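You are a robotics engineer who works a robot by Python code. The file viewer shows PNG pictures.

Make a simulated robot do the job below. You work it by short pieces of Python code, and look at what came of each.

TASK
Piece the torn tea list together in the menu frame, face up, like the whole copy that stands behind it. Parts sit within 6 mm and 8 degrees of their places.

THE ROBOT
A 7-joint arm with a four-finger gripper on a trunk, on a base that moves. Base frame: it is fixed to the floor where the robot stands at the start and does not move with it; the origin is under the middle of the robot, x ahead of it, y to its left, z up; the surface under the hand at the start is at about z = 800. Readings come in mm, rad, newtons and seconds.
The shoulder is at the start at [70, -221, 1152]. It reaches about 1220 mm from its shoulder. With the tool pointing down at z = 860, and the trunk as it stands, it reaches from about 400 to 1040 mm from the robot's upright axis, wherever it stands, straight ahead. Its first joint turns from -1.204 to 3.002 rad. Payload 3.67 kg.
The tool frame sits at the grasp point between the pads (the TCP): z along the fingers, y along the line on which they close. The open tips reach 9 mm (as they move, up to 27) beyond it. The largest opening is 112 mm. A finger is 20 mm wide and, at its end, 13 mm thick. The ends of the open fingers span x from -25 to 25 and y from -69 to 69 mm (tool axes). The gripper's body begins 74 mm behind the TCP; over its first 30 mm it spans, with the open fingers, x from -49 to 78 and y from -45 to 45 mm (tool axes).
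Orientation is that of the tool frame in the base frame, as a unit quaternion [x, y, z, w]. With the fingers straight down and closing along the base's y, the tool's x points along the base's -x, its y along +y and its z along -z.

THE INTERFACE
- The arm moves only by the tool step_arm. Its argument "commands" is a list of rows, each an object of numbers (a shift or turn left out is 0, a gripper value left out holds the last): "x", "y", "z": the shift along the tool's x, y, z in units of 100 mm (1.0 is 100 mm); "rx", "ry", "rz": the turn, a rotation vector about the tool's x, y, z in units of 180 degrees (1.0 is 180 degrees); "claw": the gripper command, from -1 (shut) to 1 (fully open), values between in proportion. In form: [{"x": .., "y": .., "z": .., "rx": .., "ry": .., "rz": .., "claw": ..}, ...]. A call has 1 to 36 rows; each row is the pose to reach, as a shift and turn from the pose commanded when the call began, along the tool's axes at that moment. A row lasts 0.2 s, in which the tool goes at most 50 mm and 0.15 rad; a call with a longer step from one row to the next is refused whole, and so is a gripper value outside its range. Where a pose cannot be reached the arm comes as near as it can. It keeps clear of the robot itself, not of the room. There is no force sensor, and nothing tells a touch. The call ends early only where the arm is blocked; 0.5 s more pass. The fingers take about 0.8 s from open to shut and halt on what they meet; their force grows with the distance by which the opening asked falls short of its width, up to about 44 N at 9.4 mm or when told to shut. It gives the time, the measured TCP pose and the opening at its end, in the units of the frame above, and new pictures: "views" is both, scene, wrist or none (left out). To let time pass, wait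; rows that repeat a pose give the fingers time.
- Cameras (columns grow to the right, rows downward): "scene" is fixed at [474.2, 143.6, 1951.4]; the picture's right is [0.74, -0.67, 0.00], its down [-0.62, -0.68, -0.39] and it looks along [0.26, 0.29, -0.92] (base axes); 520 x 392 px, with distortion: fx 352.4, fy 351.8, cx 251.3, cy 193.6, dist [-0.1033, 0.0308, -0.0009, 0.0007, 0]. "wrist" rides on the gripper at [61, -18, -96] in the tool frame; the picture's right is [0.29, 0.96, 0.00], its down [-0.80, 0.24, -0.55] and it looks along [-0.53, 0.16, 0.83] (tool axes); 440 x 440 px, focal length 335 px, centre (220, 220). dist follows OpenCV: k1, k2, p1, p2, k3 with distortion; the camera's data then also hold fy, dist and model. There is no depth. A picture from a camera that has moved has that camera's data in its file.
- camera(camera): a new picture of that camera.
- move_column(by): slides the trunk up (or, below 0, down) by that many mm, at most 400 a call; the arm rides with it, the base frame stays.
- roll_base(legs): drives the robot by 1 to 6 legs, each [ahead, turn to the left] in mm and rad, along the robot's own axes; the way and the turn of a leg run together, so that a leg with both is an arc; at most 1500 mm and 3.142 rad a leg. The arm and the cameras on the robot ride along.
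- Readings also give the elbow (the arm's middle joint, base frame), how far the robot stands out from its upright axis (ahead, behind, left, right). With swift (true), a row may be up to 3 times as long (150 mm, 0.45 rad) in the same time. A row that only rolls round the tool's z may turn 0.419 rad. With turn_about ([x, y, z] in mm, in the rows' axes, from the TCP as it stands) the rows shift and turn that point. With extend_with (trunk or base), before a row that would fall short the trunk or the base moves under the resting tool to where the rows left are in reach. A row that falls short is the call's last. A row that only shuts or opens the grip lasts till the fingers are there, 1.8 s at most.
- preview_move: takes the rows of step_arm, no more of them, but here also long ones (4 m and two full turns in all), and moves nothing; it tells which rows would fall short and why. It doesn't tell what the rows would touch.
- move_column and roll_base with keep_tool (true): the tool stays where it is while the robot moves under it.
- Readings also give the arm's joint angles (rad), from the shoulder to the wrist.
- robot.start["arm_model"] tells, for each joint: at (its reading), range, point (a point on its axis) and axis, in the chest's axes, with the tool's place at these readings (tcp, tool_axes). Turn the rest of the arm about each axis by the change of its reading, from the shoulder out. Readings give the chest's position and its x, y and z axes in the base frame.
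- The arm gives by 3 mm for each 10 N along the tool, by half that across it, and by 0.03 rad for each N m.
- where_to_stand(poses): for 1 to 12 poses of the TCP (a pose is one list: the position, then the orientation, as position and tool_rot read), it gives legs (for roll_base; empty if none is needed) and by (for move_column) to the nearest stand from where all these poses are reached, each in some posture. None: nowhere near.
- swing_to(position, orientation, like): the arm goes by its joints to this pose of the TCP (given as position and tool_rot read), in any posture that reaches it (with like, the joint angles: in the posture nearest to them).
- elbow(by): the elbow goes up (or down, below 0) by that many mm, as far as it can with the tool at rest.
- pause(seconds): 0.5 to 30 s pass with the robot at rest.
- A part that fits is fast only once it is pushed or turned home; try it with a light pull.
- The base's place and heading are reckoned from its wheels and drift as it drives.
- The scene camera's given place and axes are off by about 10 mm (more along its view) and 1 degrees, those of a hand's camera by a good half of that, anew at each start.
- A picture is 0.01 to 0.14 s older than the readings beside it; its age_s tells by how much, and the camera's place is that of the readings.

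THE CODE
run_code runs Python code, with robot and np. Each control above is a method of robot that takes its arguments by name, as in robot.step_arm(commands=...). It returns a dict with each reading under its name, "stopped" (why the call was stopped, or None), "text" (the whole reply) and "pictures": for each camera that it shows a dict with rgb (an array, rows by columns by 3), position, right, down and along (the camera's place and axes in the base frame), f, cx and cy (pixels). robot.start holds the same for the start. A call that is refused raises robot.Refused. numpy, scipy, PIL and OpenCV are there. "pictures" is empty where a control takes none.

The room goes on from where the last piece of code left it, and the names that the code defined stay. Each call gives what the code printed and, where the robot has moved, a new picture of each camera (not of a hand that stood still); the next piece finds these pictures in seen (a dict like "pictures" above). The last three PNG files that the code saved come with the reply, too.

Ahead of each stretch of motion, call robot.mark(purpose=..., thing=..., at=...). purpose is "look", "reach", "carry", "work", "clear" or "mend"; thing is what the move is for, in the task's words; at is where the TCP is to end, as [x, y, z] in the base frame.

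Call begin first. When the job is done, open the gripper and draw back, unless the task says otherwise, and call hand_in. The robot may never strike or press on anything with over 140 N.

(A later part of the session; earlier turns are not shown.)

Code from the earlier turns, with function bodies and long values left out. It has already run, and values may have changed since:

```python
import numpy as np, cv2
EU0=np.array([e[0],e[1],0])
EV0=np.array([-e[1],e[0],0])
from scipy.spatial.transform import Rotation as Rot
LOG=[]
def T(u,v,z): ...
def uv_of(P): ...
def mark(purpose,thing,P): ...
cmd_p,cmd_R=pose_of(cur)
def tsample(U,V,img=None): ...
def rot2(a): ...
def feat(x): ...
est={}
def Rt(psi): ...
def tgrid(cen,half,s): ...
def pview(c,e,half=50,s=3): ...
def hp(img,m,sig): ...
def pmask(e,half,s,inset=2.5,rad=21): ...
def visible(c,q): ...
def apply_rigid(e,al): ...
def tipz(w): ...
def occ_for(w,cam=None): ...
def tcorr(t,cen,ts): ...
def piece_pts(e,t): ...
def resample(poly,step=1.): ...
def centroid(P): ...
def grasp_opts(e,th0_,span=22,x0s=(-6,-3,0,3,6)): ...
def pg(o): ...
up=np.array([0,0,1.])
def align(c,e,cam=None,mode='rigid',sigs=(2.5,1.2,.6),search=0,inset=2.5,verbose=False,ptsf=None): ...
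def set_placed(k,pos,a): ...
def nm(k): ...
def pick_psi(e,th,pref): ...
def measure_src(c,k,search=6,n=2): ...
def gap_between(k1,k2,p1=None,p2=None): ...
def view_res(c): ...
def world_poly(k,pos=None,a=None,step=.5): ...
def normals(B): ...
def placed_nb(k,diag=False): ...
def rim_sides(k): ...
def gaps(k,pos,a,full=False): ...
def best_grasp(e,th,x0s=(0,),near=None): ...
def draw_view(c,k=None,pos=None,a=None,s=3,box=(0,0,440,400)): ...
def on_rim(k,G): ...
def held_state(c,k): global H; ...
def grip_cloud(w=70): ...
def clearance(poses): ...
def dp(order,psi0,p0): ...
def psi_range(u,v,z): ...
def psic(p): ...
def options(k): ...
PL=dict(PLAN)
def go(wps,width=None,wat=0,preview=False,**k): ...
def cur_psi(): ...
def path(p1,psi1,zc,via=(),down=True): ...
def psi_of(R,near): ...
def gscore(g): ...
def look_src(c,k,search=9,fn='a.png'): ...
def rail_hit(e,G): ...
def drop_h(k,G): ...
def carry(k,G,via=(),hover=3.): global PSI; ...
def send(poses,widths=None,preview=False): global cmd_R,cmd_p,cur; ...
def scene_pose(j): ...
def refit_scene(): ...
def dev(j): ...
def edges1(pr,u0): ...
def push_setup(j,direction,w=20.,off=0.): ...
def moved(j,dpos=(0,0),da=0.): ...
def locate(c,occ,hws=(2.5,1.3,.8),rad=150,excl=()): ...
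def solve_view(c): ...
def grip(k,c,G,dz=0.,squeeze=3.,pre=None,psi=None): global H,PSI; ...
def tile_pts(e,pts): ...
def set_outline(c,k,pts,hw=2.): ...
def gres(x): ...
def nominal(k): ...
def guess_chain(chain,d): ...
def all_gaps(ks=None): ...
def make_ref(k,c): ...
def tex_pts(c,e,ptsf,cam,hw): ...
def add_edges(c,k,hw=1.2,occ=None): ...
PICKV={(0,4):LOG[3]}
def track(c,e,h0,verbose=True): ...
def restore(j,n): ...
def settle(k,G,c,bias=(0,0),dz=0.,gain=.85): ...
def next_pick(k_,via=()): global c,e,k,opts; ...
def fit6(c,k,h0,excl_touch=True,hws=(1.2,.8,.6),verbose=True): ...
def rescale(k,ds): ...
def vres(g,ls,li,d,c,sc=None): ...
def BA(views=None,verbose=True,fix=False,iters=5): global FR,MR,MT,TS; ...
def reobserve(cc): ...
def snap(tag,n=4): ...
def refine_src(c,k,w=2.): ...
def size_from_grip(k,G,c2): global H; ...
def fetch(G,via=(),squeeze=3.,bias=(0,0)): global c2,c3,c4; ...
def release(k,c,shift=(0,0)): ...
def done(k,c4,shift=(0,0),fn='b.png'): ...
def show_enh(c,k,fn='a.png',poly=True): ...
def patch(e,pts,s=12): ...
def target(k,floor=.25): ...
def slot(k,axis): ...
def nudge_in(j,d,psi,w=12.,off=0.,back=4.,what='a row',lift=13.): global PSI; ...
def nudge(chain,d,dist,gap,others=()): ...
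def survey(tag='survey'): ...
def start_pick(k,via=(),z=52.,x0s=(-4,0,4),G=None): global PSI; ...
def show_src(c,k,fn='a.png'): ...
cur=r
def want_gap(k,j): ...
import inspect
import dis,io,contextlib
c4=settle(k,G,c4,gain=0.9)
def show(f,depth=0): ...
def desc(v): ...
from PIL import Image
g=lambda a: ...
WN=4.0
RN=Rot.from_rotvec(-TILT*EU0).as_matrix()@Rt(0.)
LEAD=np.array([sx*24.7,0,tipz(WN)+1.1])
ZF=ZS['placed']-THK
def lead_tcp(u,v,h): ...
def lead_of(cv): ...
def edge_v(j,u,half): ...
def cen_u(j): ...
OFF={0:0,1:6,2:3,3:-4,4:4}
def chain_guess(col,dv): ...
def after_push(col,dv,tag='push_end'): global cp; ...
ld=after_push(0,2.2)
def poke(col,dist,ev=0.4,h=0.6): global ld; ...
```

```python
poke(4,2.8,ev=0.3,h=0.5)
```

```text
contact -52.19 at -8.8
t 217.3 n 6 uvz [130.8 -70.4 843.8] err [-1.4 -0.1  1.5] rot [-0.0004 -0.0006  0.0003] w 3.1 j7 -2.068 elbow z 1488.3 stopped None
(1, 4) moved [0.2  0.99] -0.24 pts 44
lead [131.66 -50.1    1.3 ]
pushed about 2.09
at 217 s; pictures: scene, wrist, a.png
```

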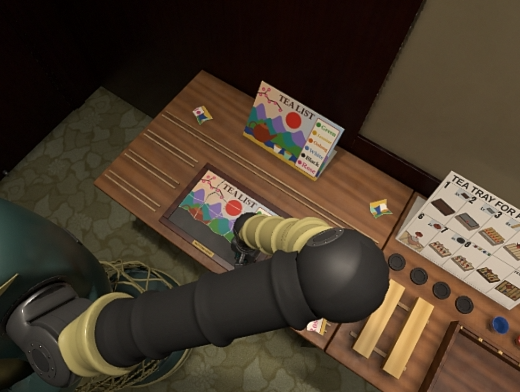

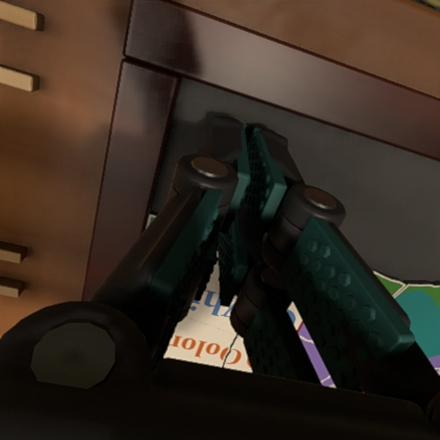

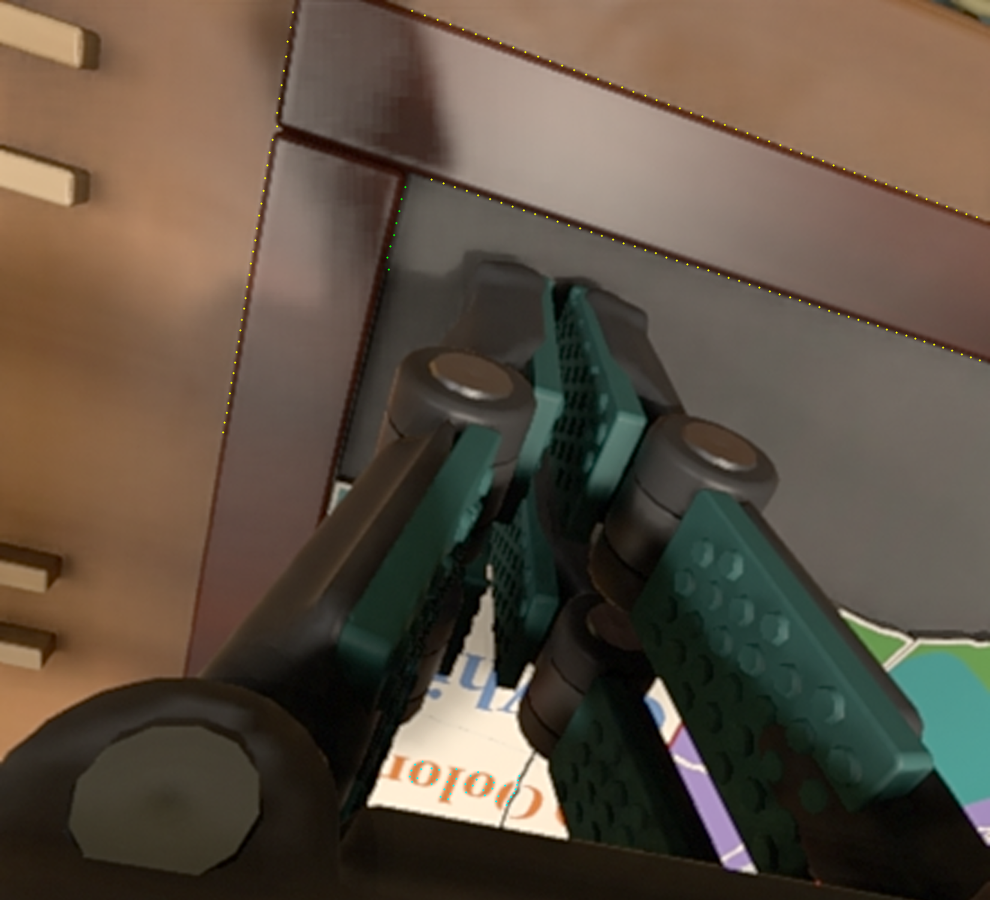

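```python
for j,d_ in {(2,0):1.2,(2,2):0.9,(1,2):0.8,(2,3):0.6,(1,3):0.6,(2,4):-0.6}.items(): moved(j,np.array([0,d_]))
for r_ in range(3): print([ (np.round(dev((r_,c_)),1).tolist(), 'L' if est[(r_,c_)].get('loose') else '') for c_ in range(5)])
print([round(slot((3,c_),1),2) for c_ in range(5)])
refit_scene()
e=est[(3,4)]; print(e['pos'],np.degrees(e['a']))
for th in (0,90):
    o=sorted(grasp_opts(e,th,span=12,x0s=(-8,-4,0,4,8)),key=gscore)
    for G in o[:2]: pg(G)
print(np.round(cur['joint angles'],2),[ (j['range']) for j in robot.start['arm_model']['joints']] if 'joints' in robot.start['arm_model'] else robot.start['arm_model'].keys())
P=T(*e['pos'],863)
for ps in (107,17):
    A=cmd_p-3*EV0+up*9
    w=[(A,RN),(T(150,-78,868),Rt(np.radians(ps*0.05))),(P,Rt(np.radians(ps)))]
    try:
        r_=go(w,width=85,wat=2,preview=True); print(ps,str(r_)[:400])
    except Exception as ex: print(ps,'ERR',str(ex)[:400])
```

```text
[([-0.5, -1.2], ''), ([1.6, 0.5], ''), ([0.3, -0.3], ''), ([-0.5, -0.3], ''), ([-0.8, -0.9], 'L')]
[([0.0, 1.3], 'L'), ([1.3, -1.2], 'L'), ([0.9, -0.2], 'L'), ([0.5, 1.0], 'L'), ([1.1, -0.7], 'L')]
[([-0.3, 2.6], 'L'), ([1.3, 1.6], 'L'), ([0.7, 2.8], 'L'), ([1.1, 2.5], 'L'), ([1.2, 1.3], 'L')]
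[np.float64(4.37), np.float64(3.32), np.float64(4.51), np.float64(4.22), np.float64(3.07)]
[ 420.71199215 -103.19361994] 107.14363711008266
th 0.0 x0 0 W 63.6 depth 3.10 [130.6 -83.8] [0.  0.  0.  0.9] [-25.   6. -24.  25.]
th 0.0 x0 -4 W 63.6 depth 2.27 [130.6 -79.8] [0.  0.  0.  1.7] [-25.   6. -20.  24.]
th 90.0 x0 4 W 60.0 depth 1.91 [136.4 -83.1] [0. 0. 0. 0.] [-6.  6. -6. 25.]
th 90.0 x0 8 W 60.0 depth 2.10 [140.4 -83.1] [0. 0. 0. 0.] [-10.  21.  -6.  21.]
[ 2.3   0.64  0.1   2.32  1.64  0.55 -2.07] dict_keys(['at', 'range', 'point', 'axis', 'slides', 'tcp', 'tool_axes'])
107 every row is in reach
17 every row is in reach
at 217 s; pictures: scene, wrist
```

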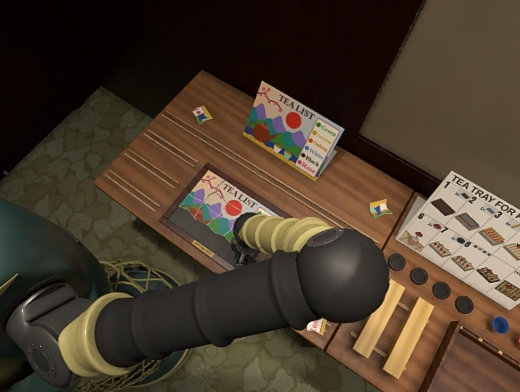

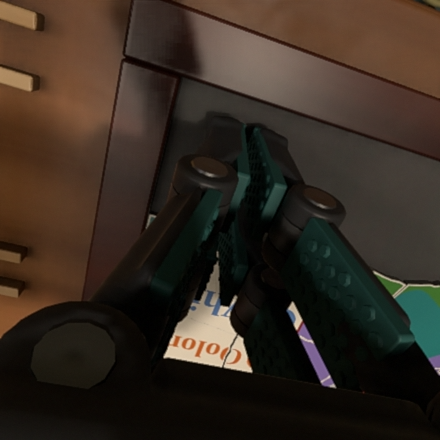

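```python
k=(3,4); e=est[k]
G=min(grasp_opts(e,0,span=10,x0s=(-4,0,4)),key=gscore)
psi=pick_psi(e,G['th'],np.radians(PL[k][1])); P=piece_pts(e,G['g'])
mark('reach',nm(k),P+up*22.6)
A=cmd_p-3*EV0+up*10
go([(A,RN),(T(158,-78,868),Rt(psi*0.08)),(P+up*52,Rt(psi))],width=min(G['W']+24,100),wat=2,blend=8); PSI=psi
c=snap(e['name']+'_pick',6); c['occ']=occ_for(c['width']); PICKV[k]=c
poly0=e['poly'].copy(); pose0=(e['pos'].copy(),e['a'])
al=align(c,e,search=9,inset=3.5); print('ncc',al['ncc'],al['x'])
if al['ncc']>0.6:
    measure_src(c,k,search=9,n=3); opts=refine_src(c,k); e['fine']=True
    for G in opts[:3]: pg(G)
show_src(c,k)
```

```text
t 224.1 n 16 uvz [ 419.9 -101.6  862.6] err [ 0.5  0.1 -0.5] rot [ 0.0025 -0.0037 -0.0074] w 87.9 j7 -2.334 elbow z 1546.2 stopped None
ncc -0.015777963147223587 [10.77843864 13.56288993 -0.50162325]
at 224 s; pictures: scene, wrist, a.png
```

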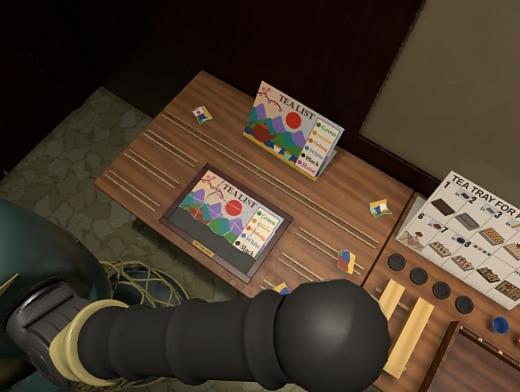

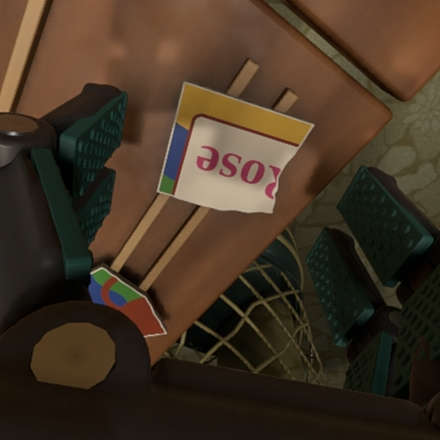

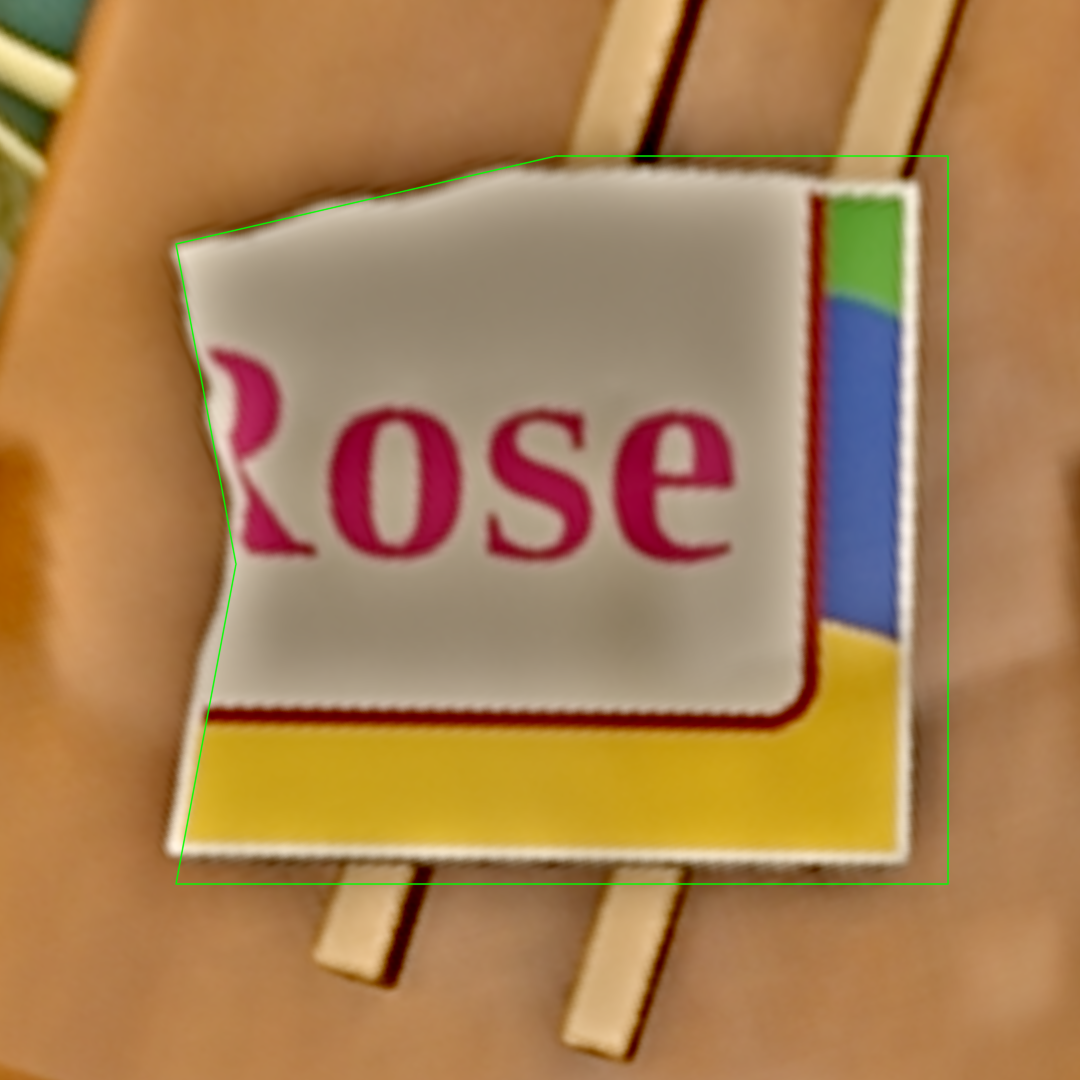

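```python
def set_px(e,px): 
    px=np.array(px,float); e['poly']=resample(np.c_[e['cen'][0]+(px[:,0]/12-45),e['cen'][1]+(45-px[:,1]/12)],0.8)
set_px(e,[(173,245),(240,232),(330,203),(400,197),(510,167),(650,165),(800,175),(918,182),(907,863),(167,856),(200,660),(228,570),(226,500),(200,370)])
for s_ in (0,2,4):
    al=align(c,e,search=s_,inset=3.0); print(s_,'ncc',al['ncc'],al['x'],al['frac'])
```

```text
0 ncc -0.017366372772299566 [-6.78322629 -0.64581303  0.23358577] 1.0
2 ncc -0.014929553415055353 [-7.27072922  0.756427   -2.22657894] 1.0
4 ncc 0.0003128355140493059 [-7.22644764  4.21615026 -3.74921836] 1.0
at 224 s; pictures: none, as the robot has not moved
```

```python
print({kk:desc(v) for kk,v in e.items()})
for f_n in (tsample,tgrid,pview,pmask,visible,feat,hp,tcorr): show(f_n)
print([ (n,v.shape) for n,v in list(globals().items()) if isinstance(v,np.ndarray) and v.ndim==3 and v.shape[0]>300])
```

```text
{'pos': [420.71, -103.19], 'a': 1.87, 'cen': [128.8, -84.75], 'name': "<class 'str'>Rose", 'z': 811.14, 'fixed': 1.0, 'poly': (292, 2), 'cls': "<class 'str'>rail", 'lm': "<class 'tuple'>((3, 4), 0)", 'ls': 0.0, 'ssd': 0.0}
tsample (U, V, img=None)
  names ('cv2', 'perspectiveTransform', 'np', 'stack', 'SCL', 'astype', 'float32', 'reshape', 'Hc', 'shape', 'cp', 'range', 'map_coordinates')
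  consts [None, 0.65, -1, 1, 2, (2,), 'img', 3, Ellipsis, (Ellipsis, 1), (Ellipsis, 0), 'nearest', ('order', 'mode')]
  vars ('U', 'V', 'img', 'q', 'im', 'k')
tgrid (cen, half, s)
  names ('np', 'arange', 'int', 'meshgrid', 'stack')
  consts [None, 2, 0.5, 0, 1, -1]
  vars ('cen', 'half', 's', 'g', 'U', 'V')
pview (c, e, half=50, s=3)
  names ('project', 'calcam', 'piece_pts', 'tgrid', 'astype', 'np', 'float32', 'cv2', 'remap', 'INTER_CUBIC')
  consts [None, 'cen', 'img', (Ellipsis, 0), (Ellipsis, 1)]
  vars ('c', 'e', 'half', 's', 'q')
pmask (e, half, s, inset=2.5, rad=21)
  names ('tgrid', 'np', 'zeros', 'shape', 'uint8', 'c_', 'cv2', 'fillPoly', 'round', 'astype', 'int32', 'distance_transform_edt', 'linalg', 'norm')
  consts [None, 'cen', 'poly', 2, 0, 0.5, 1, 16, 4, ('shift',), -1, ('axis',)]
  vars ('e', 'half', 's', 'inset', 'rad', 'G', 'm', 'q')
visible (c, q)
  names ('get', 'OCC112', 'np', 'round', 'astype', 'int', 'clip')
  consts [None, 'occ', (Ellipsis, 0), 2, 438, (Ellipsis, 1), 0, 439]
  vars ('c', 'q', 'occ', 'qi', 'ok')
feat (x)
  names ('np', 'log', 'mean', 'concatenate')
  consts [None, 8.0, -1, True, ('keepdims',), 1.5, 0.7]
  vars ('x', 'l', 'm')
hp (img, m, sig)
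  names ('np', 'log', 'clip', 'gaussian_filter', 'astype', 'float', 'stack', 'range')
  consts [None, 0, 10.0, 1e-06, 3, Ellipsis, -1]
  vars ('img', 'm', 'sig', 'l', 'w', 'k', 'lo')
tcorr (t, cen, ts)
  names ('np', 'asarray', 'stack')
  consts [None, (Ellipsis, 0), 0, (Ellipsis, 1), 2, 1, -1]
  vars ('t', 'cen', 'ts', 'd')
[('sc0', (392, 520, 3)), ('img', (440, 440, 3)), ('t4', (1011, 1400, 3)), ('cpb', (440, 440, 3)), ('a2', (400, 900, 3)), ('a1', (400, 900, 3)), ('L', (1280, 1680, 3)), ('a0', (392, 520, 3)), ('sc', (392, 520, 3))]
at 224 s; pictures: none, as the robot has not moved
```

```python
print(LOG[1]['tag'])
cp=LOG[1]
def after_push(col,dv,tag='push_end'):
    old={j:(est[j]['pos'].copy(),est[j]['a']) for j in est if est[j].get('cls')=='placed'}
    cq=snap(tag,6); locate(cq,occ_for(cq['width']),hws=(2.5,2,1.3,0.8))
    ld=lead_of(cq); print('lead',np.round(ld,2))
    Image.fromarray(draw_view(cq)).resize((990,900)).save('a.png'); return ld
old=piece_pts(e,e['poly'])
al=align(c,e,search=4,inset=3.0); print('ncc',al['ncc'],al['x'])
if al['ncc']>0.6:
    apply_rigid(e,al); e['poly']=(np.array([uv_of(p)[:2] for p in old])-e['pos'])@rot2(e['a'])+e['cen']
    measure_src(c,k,search=2,n=2); opts=refine_src(c,k); e['fine']=True
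    for G in opts[:3]: pg(G)
show_src(c,k)
```

```text
copy
ncc 0.964216002365317 [-1.05266527  1.58100791 -0.37586345]
(3, 4) [ 419.5 -104.7] 106.4 ncc 0.967 vis 1.0 scale -0.0056
refined: d [-0.1  0.1  0.4] scale left -0.0043 extent [  99.11 -112.99] [161.07 -55.11]
  template gap to (2, 4) [1.06 1.18 1.3 ]
th 0.0 x0 0 W 61.3 depth 3.17 [130.1 -84.9] [0.  0.  0.  0.5] [-25.  18. -22.  24.]
th 0.0 x0 2 W 61.3 depth 3.17 [130.1 -86.9] [0.  0.  0.  0.3] [-25.  23. -24.  24.]
th 0.0 x0 -2 W 61.3 depth 3.04 [130.1 -82.9] [0.  0.  0.  0.9] [-23.  20. -20.  25.]
at 224 s; pictures: a.png
```

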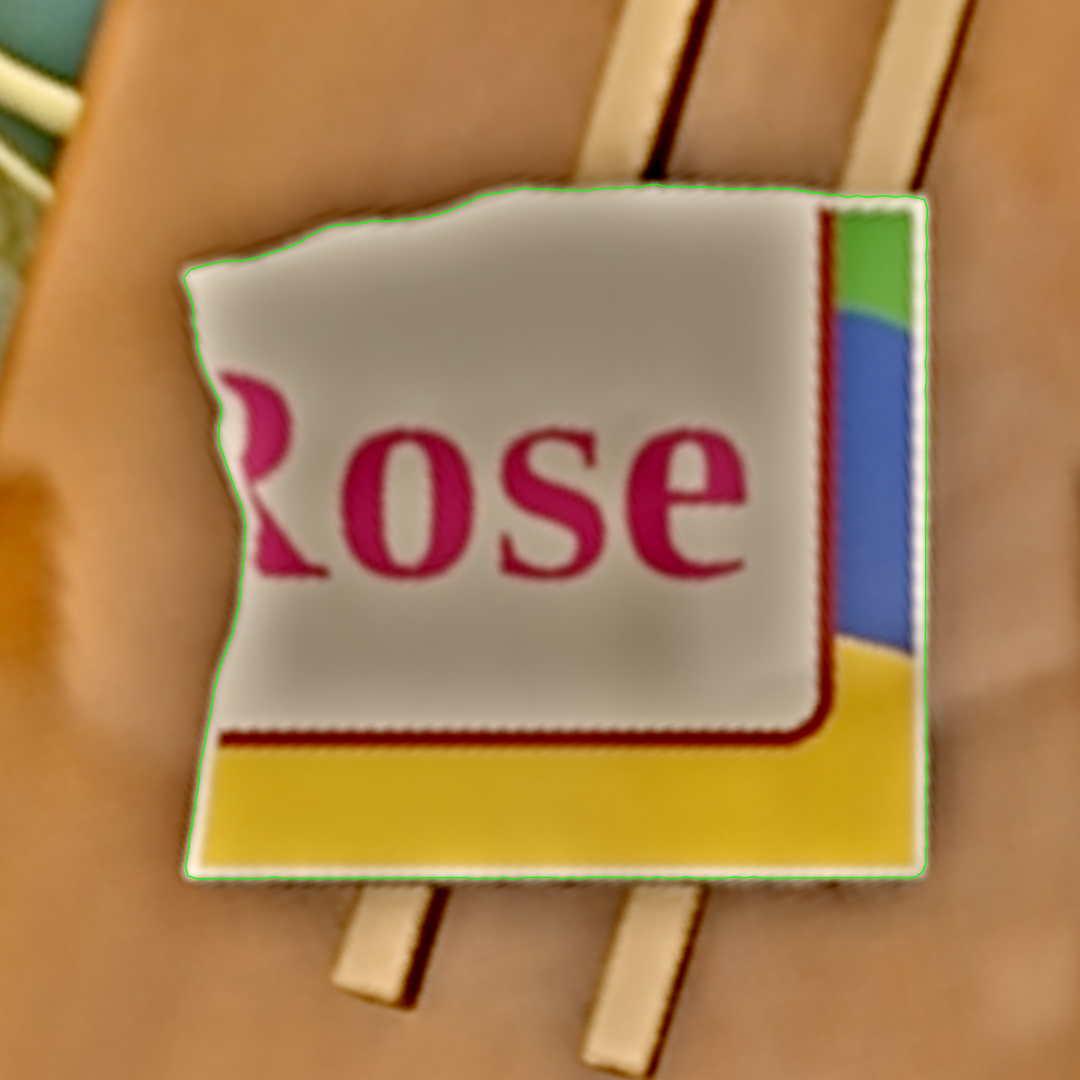

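```python
mine=set('f show g sc a0 cam cs Ps tt al old px o o2 psi P A Bq P0 dv ld u u0 v0 vr w j ej Wp low us cc im ims cands desc sx OFF LEAD WN TILT RN ZF th r_ c_ g_ z i v p chk it w_ poly0 pose0 s_ f_n ps d_ ok ex'.split())
def gl(co):
    s={i.argval for i in dis.get_instructions(co) if i.opname=='LOAD_GLOBAL'}
    for x in co.co_consts:
        if hasattr(x,'co_code'): s|=gl(x)
    return s
for n_,v_ in list(globals().items()):
    if inspect.isfunction(v_) and v_.__code__.co_filename.startswith('code'):
        s=gl(v_.__code__)&mine
        if s: print(n_,s)
print(slot(k,1), target(k))
```

```text
f_ {'u'}
lead_tcp {'LEAD', 'RN', 'ZF'}
lead_of {'LEAD', 'ZF'}
poke {'OFF', 'RN', 'ld', 'LEAD'}
3.0212946442015403 (array([128.23359103, -78.18078691]), np.float64(-0.000290917406623424))
at 224 s; pictures: none, as the robot has not moved
```

```python
print(gaps(k,*target(k)))
G=opts[0]
try:
    fetch(G)
except Exception as ex:
    print('ERR',repr(ex))
```

```text
{(2, 3): (3.26, 3.93), (2, 4): (0.99, 1.38), 'rim0': (0.83, 0.9), 'rim3': (1.35, 1.44)}
t 225.8 n 6 uvz [ 418.7 -104.5  830.9] err [-0.4 -1.  -1.3] rot [0.0055 0.0014 0.0032] w 61.1 j7 -2.318 elbow z 1522.4 stopped None
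in hand [ 1.67  1.47 20.41] yaw -89.47 tilt [0.35 0.53] n 131 res 0.02 y span -30.69 30.63 tip 24.41
grip ok True overlap 4.0 touch False
size cues % [0.  0.5] -> h [ 1.52  1.51 20.72] [-89.39   0.44   0.47]
t 229.5 n 17 uvz [128.9 -76.1 846. ] err [-0.8  0.5  0.9] rot [-0.002  -0.0002  0.0033] w 61.1 j7 -1.103 elbow z 1545.0 stopped None
held: change [-0.06  0.04  0.02] [-0.    0.01 -0.  ] n 96 117 res 0.2
d [ 0.5 -0.3 -0.2] sd [0.08 0.12 0.19] off target [-0.38  0.9 ] 0.45 height 10.39 {(2, 3): (2.51, 3.32), (2, 4): (-0.23, 0.46), 'rim0': (1.18, 1.34), 'rim3': (2.15, 2.36)}
step [ 0.36 -0.87 -3.62] -0.42
t 230.1 n 1 uvz [131.3 -77.3 841.9] err [1.3 0.2 0.4] rot [-0.002  -0.0002  0.0047] w 61.1 j7 -1.1 elbow z 1541.9 stopped None
held: change [-0.01 -0.01 -0.  ] [-0.01  0.01 -0.01] n 95 118 res 0.18
d [0.5 1.1 0.4] sd [0.08 0.12 0.19] off target [0.67 0.18] 0.11 height 6.87 {(2, 3): (3.3, 4.02), (2, 4): (0.53, 1.21), 'rim0': (0.2, 0.27), 'rim3': (1.54, 1.58)}
track err [-0.42  0.92  0.73] -> [0.28 0.99 0.84] [0.0038 0.0051]
at 230 s; pictures: scene, wrist, a.png
```

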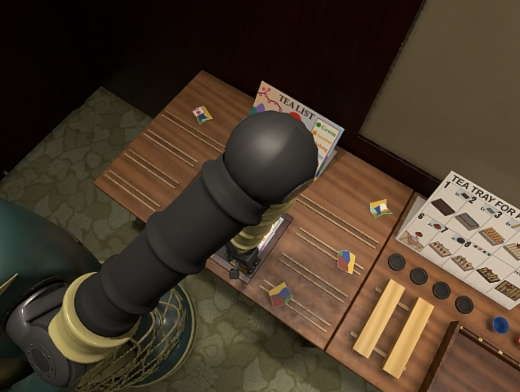

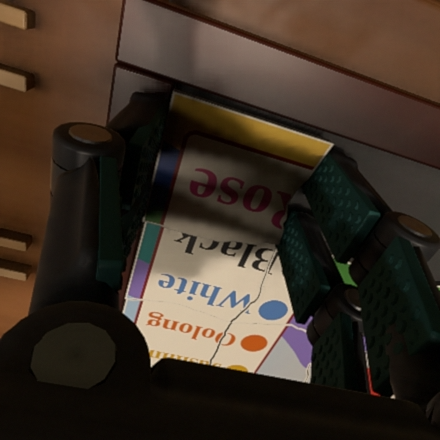

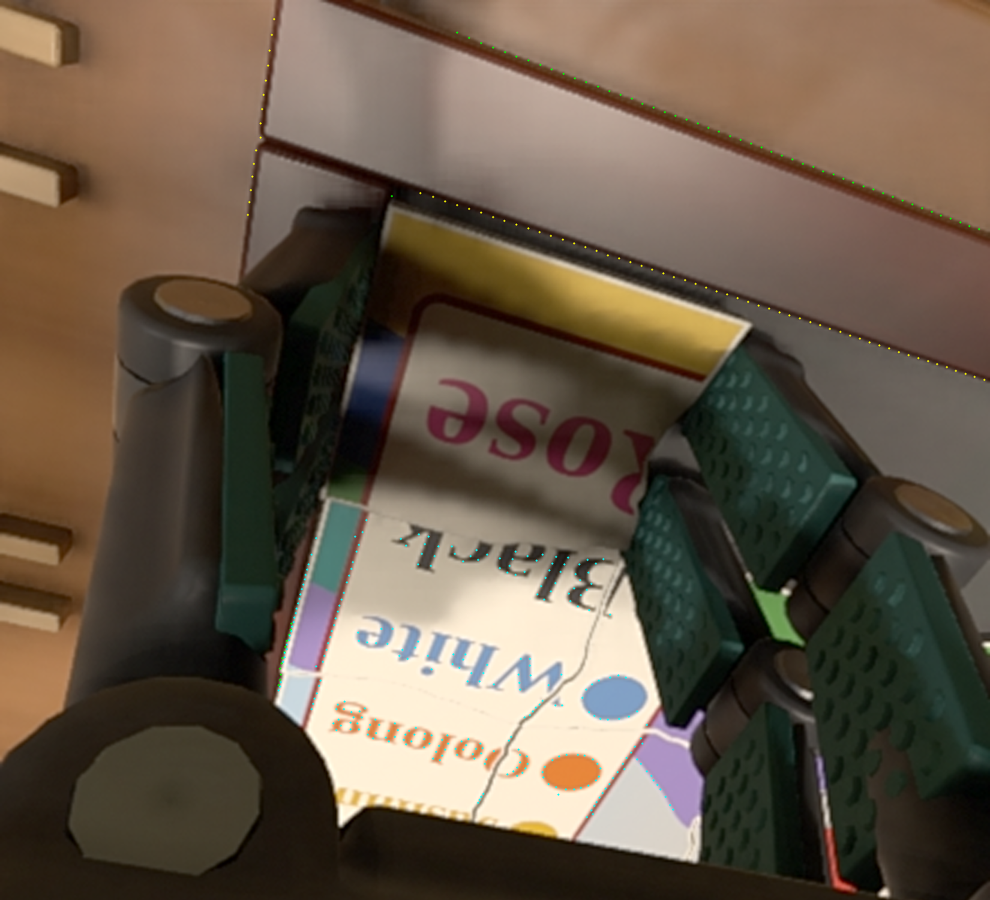

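```python
c4=settle(k,G,c4,gain=1.)
```

```text
step [-0.64 -0.17 -0.21] -0.11
t 230.8 n 1 uvz [128.6 -78.  842.1] err [-0.8 -0.3  0.8] rot [-0.002  -0.0002 -0.0036] w 61.1 j7 -1.093 elbow z 1541.9 stopped None
held: change [0. 0. 0.] [-0.01  0.01 -0.01] n 93 118 res 0.19
d [0.8 0.3 0. ] sd [0.08 0.12 0.2 ] off target [-1.17 -0.58] -0.41 height 6.69 {(2, 3): (3.06, 3.56), (2, 4): (1.67, 1.89), 'rim0': (1.83, 2.13), 'rim3': (0.66, 0.89)}
track err [0.28 0.99 0.84] -> [-0.91  0.47  0.87] [ 0.0051 -0.0025]
at 231 s; pictures: scene, wrist
```

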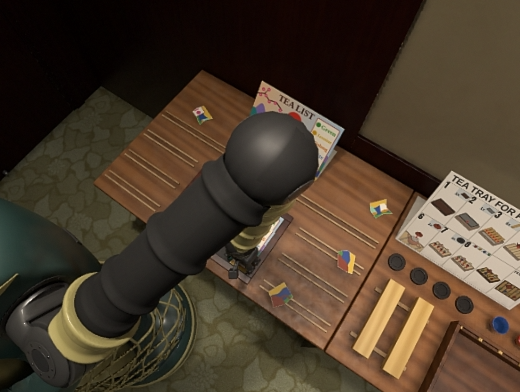

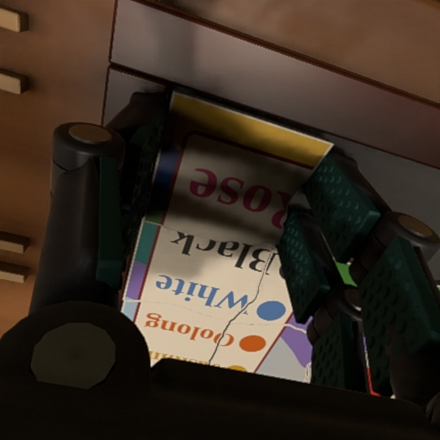

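```python
ok=done(k,c4)
print(ok)
for r_ in range(4): print([ (np.round(dev((r_,c_)),1).tolist(), 'L' if est[(r_,c_)].get('loose') else '') for c_ in range(5) if est[(r_,c_)]['cls']=='placed'])
```

```text
t 231.7 n 1 uvz [128.7 -78.2 842.3] err [-0.6 -0.5  1. ] rot [ 0.      0.     -0.0036] w 71.2 j7 -1.093 elbow z 1541.9 stopped None
(3, 4) h [ 1.01  1.12 28.12] [-89.1    0.01  -0.36] n 138 116 res 0.17 z over level: mean -0.53 min -0.73 max -0.33
in-hand shift [-0.45 -0.42  7.37] 0.31 | off target [-0.93 -0.04] -0.72
placed (3, 4) vs nominal [-0.84  1.04] -0.83 {(2, 3): (2.96, 3.53), (2, 4): (1.41, 1.59), 'rim0': (1.52, 1.93), 'rim3': (0.9, 1.27)} frame [  0.59   5.27  -0.   160.65 112.56] scale -0.18
flat True
True
[([-0.6, -1.3], ''), ([1.6, 0.5], ''), ([0.3, -0.3], ''), ([-0.5, -0.3], ''), ([-0.9, -0.9], 'L')]
[([0.0, 1.4], 'L'), ([1.3, -1.1], 'L'), ([0.9, -0.2], 'L'), ([0.9, 0.8], 'L'), ([1.0, -0.1], 'L')]
[([-0.2, 2.7], 'L'), ([1.6, 1.4], 'L'), ([0.7, 2.8], 'L'), ([1.2, 2.7], 'L'), ([0.6, 1.4], '')]
[([-0.8, 1.0], '')]
at 232 s; pictures: scene, wrist, b.png
```

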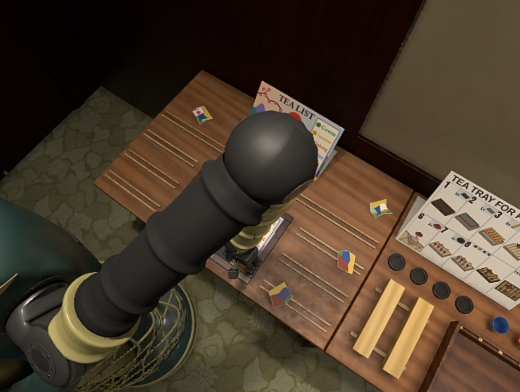

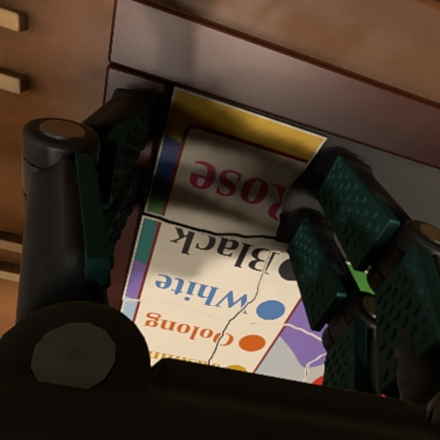

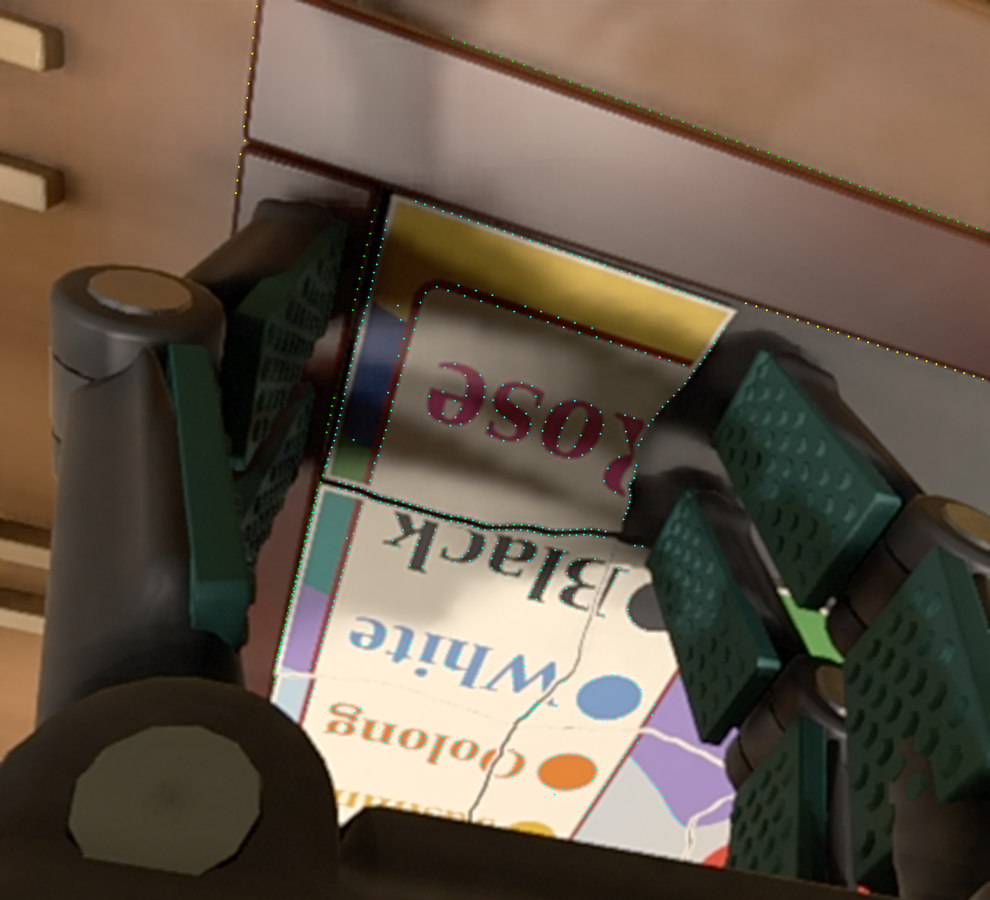

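```python
import copy as _copy
BK={j:_copy.deepcopy({a:b for a,b in est[j].items()}) for j in est if est[j]['cls']!='placed'}
try:
    next_pick((3,3))
except Exception as ex:
    print('ERR',repr(ex))
```

```text
t 237.2 n 22 uvz [-330.9  299.4  855.5] err [ 1.8  2.3 -0.3] rot [ 0.      0.     -0.0028] w 100.2 j7 -2.028 elbow z 1401.8 stopped None
(3, 3) [-331.8  297.2] 156.9 ncc 0.878 vis 1.0 scale -0.0152
refined: d [-0.8  0.4  0.7] scale left -0.0107 extent [  26.03 -112.7 ] [103.22 -55.74]
  template gap to (2, 3) [0.42 0.79 0.97]
  template gap to (3, 4) [0.84 1.   1.11]
th -1.5 x0 -2 W 74.3 depth 2.53 [ 65.  -84.4] [0.6 0.  0.  0.4] [ -6.   6. -24.  25.]
th 0.0 x0 -4 W 74.4 depth 2.35 [ 65.2 -82.4] [1.6 0.  0.1 0. ] [ -5.   5. -24.  25.]
th -4.0 x0 4 W 74.5 depth 1.83 [ 65.1 -90.5] [0.  1.9 0.  0.1] [ -8.   6. -25.  23.]
at 237 s; pictures: scene, wrist, a.png
```

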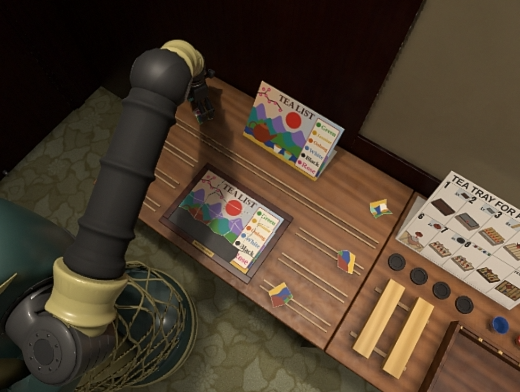

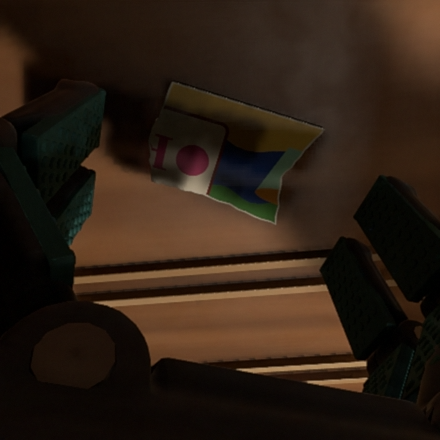

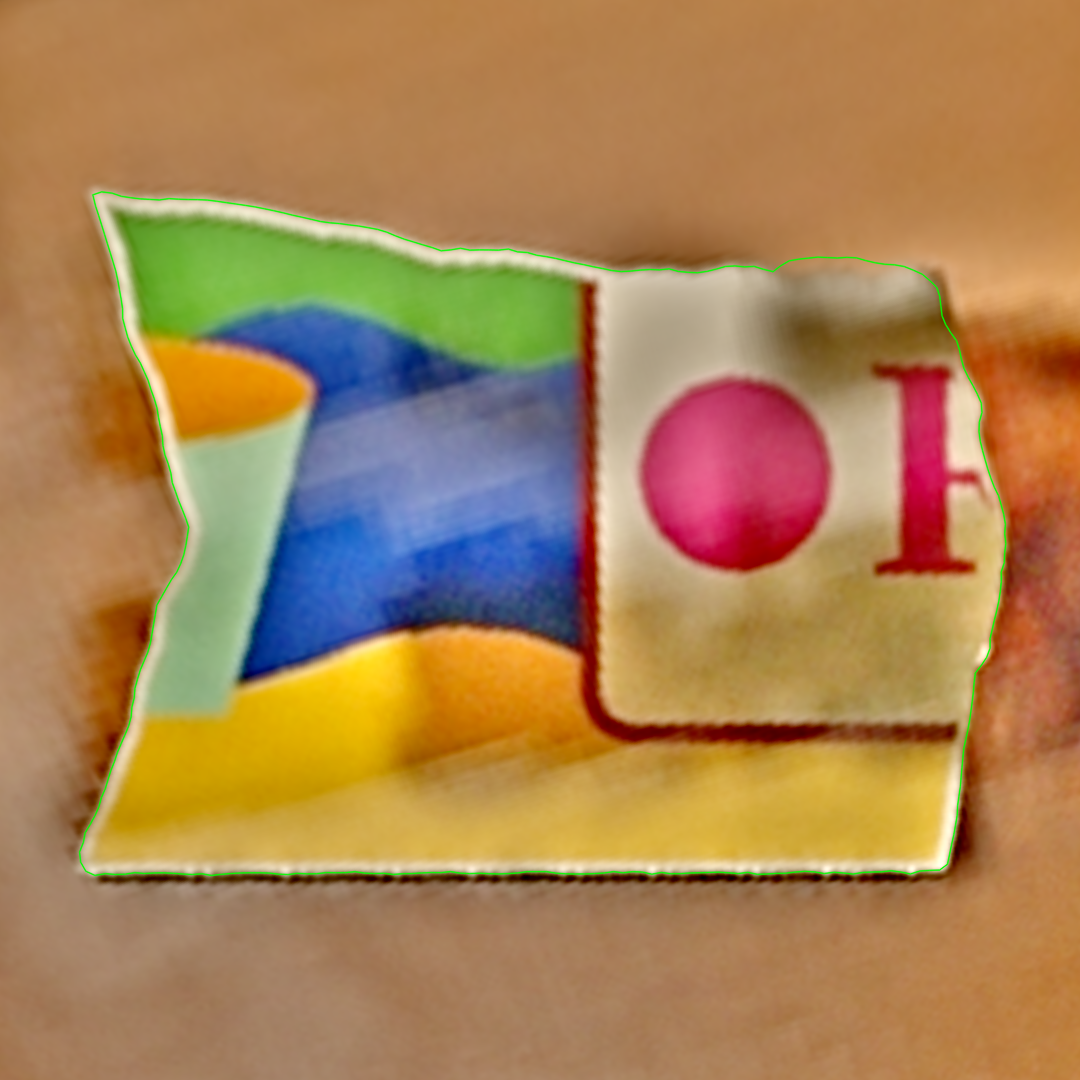

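```python
patch(e,[(755,268),(850,268),(938,269),(946,322)])
opts=sorted(grasp_opts(e,0,span=12,x0s=(-4,-2,0,2,4)),key=gscore)
for G in opts[:3]: pg(G)
print(tipz(74),slot(k,1),gaps(k,*target(k)))
G=opts[0]
try:
    fetch(G)
except Exception as ex:
    print('ERR',repr(ex))
```

```text
th -1.5 x0 -2 W 74.3 depth 2.47 [ 64.9 -84.5] [0.6 0.  0.  0.4] [ -6.   6. -24.  25.]
th 0.0 x0 -4 W 74.4 depth 2.24 [ 65.2 -82.5] [1.7 0.  0.1 0. ] [ -9.   5. -25.  25.]
th -3.0 x0 2 W 74.8 depth 1.78 [ 65.1 -88.5] [0.  1.9 0.3 0. ] [ -6.   6. -24.  25.]
21.7676329808612 4.370728385562818 {(2, 2): (1.92, 3.24), (2, 3): (2.0, 2.16), (2, 4): (2.59, 3.53), (3, 4): (0.27, 0.68), 'rim3': (2.1, 2.27)}
t 238.6 n 6 uvz [-331.4  295.3  823. ] err [ 1.7 -0.7  1.4] rot [0.0022 0.0018 0.0028] w 74.8 j7 -2.007 elbow z 1383.6 stopped None
in hand [ 1.84  0.23 19.52] yaw -90.21 tilt [0.2  0.26] n 122 res 0.2 y span -37.81 36.81 tip 21.84
grip ok True overlap 2.32 touch True
size cues % [0.   1.05 0.29] -> h [ 1.59  0.31 20.01] [-90.26  -0.04   0.05]
t 244.5 n 24 uvz [ 65.4 -76.4 842.4] err [ 1.4 -0.3  0.6] rot [0.002  0.0002 0.0017] w 74.0 j7 -0.654 elbow z 1541.7 stopped None
held: change [-0.11  0.06  0.  ] [0.   0.01 0.01] n 111 114 res 0.2
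d [ 0.5  1.4 -0.2] sd [0.08 0.15 0.22] off target [0.05 0.7 ] 0.0 height 7.6 {(2, 2): (0.76, 2.65), (2, 3): (1.09, 1.3), (2, 4): (2.03, 3.06), (3, 4): (0.25, 0.59), 'rim3': (2.67, 2.83)}
step [-0.08 -0.71 -3.4 ] 0.0
t 245.2 n 1 uvz [ 63.  -77.4 839.6] err [-1.  -0.6  1.2] rot [0.002  0.0002 0.0016] w 74.0 j7 -0.653 elbow z 1540.4 stopped None
held: change [ 0.   -0.01 -0.01] [-0.    0.01 -0.  ] n 116 114 res 0.21
d [ 1.4  0.3 -0.2] sd [0.07 0.12 0.2 ] off target [-1.18  0.47] 0.0 height 4.76 {(2, 2): (0.45, 2.47), (2, 3): (1.2, 1.51), (2, 4): (3.11, 3.76), (3, 4): (1.4, 1.8), 'rim3': (2.33, 2.47)}
track err [0.15 0.51 0.47] -> [-1.04  0.88  1.03] [0.0006 0.0008]
at 245 s; pictures: scene, wrist, a.png
```

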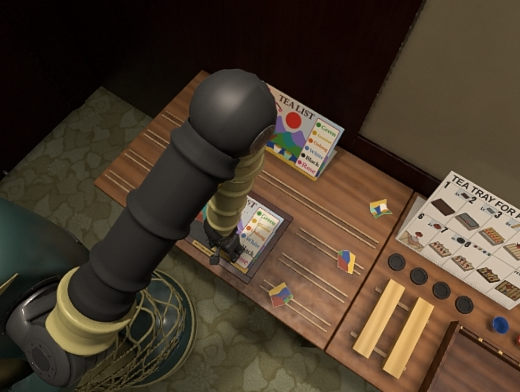

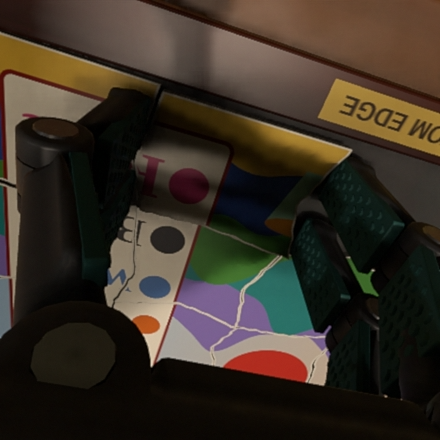

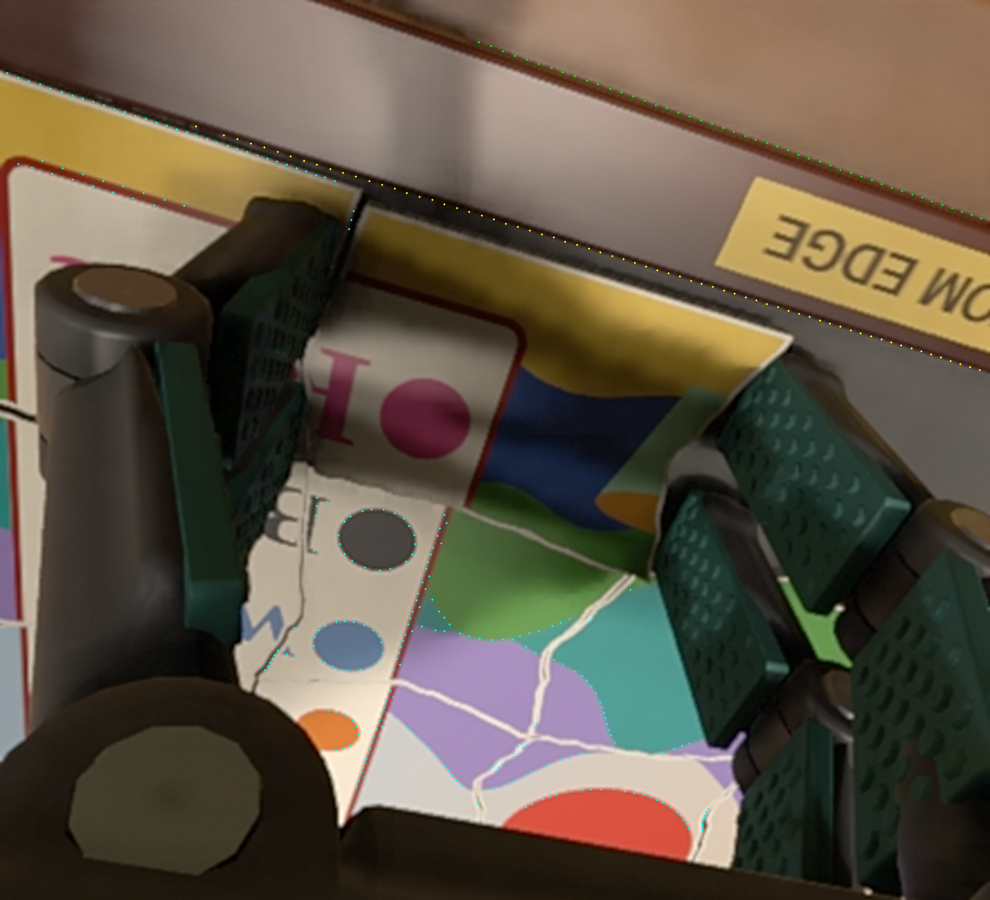

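```python
ok=done(k,c4,shift=(0.0,-0.7))
print(ok)
for r_ in range(4): print([ (np.round(dev((r_,c_)),1).tolist(), 'L' if est[(r_,c_)].get('loose') else '') for c_ in range(5) if est[(r_,c_)]['cls']=='placed'])
```

```text
t 246.0 n 3 uvz [ 64.4 -78.  839.4] err [ 0.4 -0.5  1. ] rot [0.002  0.0002 0.0016] w 83.5 j7 -0.654 elbow z 1542.1 stopped None
(3, 3) h [ 1.66  1.06 24.8 ] [-90.79   0.42   0.  ] n 151 114 res 0.2 z over level: mean -0.00 min -0.31 max 0.33
in-hand shift [0.18 0.7  4.79] -0.53 | off target [-1.36 -0.87] 0.58
placed (3, 3) vs nominal [-1.73  0.56] 0.37 {(2, 2): (1.86, 3.02), (2, 3): (2.47, 3.04), (2, 4): (3.97, 4.28), (3, 4): (1.2, 1.95), 'rim3': (0.86, 1.15)} frame [  0.62   5.23  -0.   160.69 112.6 ] scale -0.04
flat True
True
[([-0.6, -1.2], ''), ([1.6, 0.5], ''), ([0.3, -0.2], ''), ([-0.5, -0.3], ''), ([-0.9, -0.9], 'L')]
[([-0.0, 1.4], 'L'), ([1.3, -1.1], 'L'), ([2.3, 0.1], 'L'), ([1.0, 0.6], 'L'), ([1.0, -0.3], 'L')]
[([-0.3, 2.7], 'L'), ([1.6, 1.4], 'L'), ([2.0, 2.2], 'L'), ([1.3, 2.4], ''), ([0.7, 1.3], '')]
[([-1.7, 0.6], ''), ([-0.7, 0.9], '')]
at 246 s; pictures: scene, wrist, b.png
```

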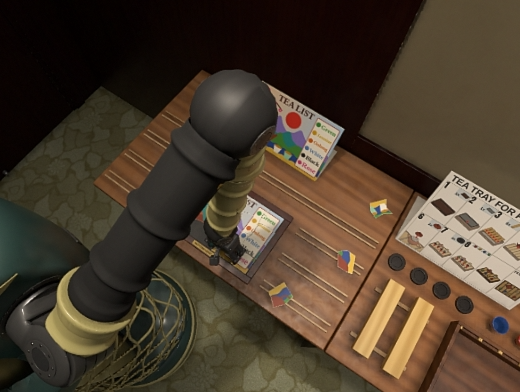

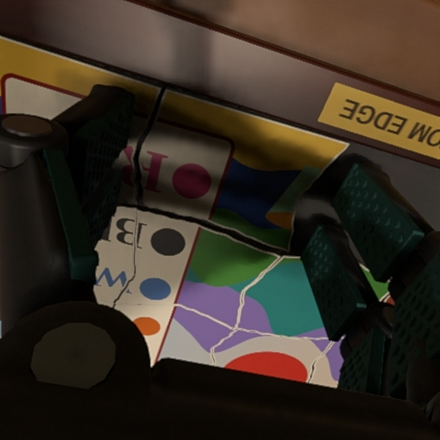

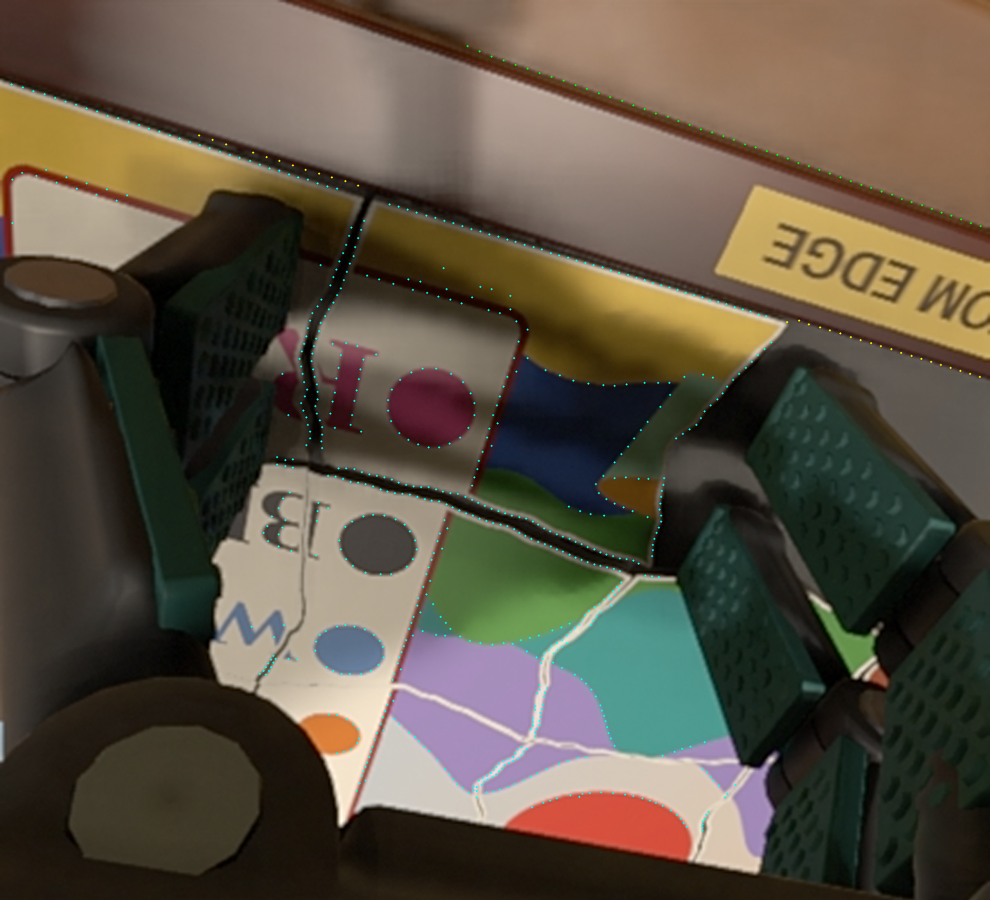

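```python
def edge_u(j,v,half):
    ej=est[j]; Wp=np.array([uv_of(p)[:2] for p in piece_pts(ej,resample(ej['poly'],0.5))]); cc=centroid(Wp)
    lf=Wp[(Wp[:,0]<cc[0]-15)&(np.abs(Wp[:,1]-v)<=half)]; i=np.argmin(lf[:,0]); return lf[i,0],lf[i,1]-cc[1],cc
for v_ in (-81,-79,-77,-75):
    print(v_,[np.round(edge_u((3,3),v_,h_)[:2],1) for h_ in (6,13,15)])
vN=-77.0
psi=-np.pi/2; RN=Rot.from_rotvec(np.radians(4)*EV0).as_matrix()@Rt(psi)
sx=np.sign(Rt(psi)[:,0]@EU0); LEAD=np.array([sx*24.7,0,tipz(WN)+1.1])
uc=edge_u((3,3),vN,13)[0]; u0=edge_u((3,3),vN,15)[0]-4
print(sx,uc,u0,'rear tip',np.round(uv_of(lead_tcp(u0,vN,0.5)+RN@np.array([-sx*25,0,LEAD[2]]))-[0,0,ZF],1), 'room above',[round(edge_v((2,2),u_,6)[0]-vN,1) for u_ in (-15,0,15,25)])
P=lead_tcp(u0,vN,0.5)
mark('work','the bottom row of the tea list, to close its gaps',lead_tcp(uc+3.2,vN,0.5))
A=cmd_p+up*16; Bq=P+up*17
go([(A,cmd_R),(Bq,RN),(P,RN)],width=WN,wat=1,blend=7,vmax=26,slow_end=0.25); PSI=psi
ld=after_push(3,0,'push_in'); print('asked',u0,vN,0.5,'contact',edge_u((3,3),ld[1],13)[0])
```

```text
-81 [array([30.5, -6.2]), array([ 28.7, -13.4]), array([ 28. , -15.2])]
-79 [array([30.8, -4.3]), array([ 29. , -11.4]), array([ 28.7, -13.4])]
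-77 [array([31.4,  9.2]), array([29.4, 16.3]), array([28.5, 18.1])]
-75 [array([31.1, 11.1]), array([28.5, 18.1]), array([27.9, 20.5])]
-1.0 29.357803712641 24.49229092448481 rear tip [-25.1 -77.    4. ] room above [np.float64(22.3), np.float64(21.3), np.float64(24.4), np.float64(26.7)]
t 249.5 n 15 uvz [  1.9 -76.2 842.7] err [0.2 0.8 2. ] rot [-0.0028 -0.001  -0.0003] w 3.9 j7 0.276 elbow z 1494.1 stopped None
lead [ 25.3  -77.33   1.39]
asked 24.49229092448481 -77.0 0.5 contact 29.40915365464297
at 249 s; pictures: scene, wrist, a.png
```

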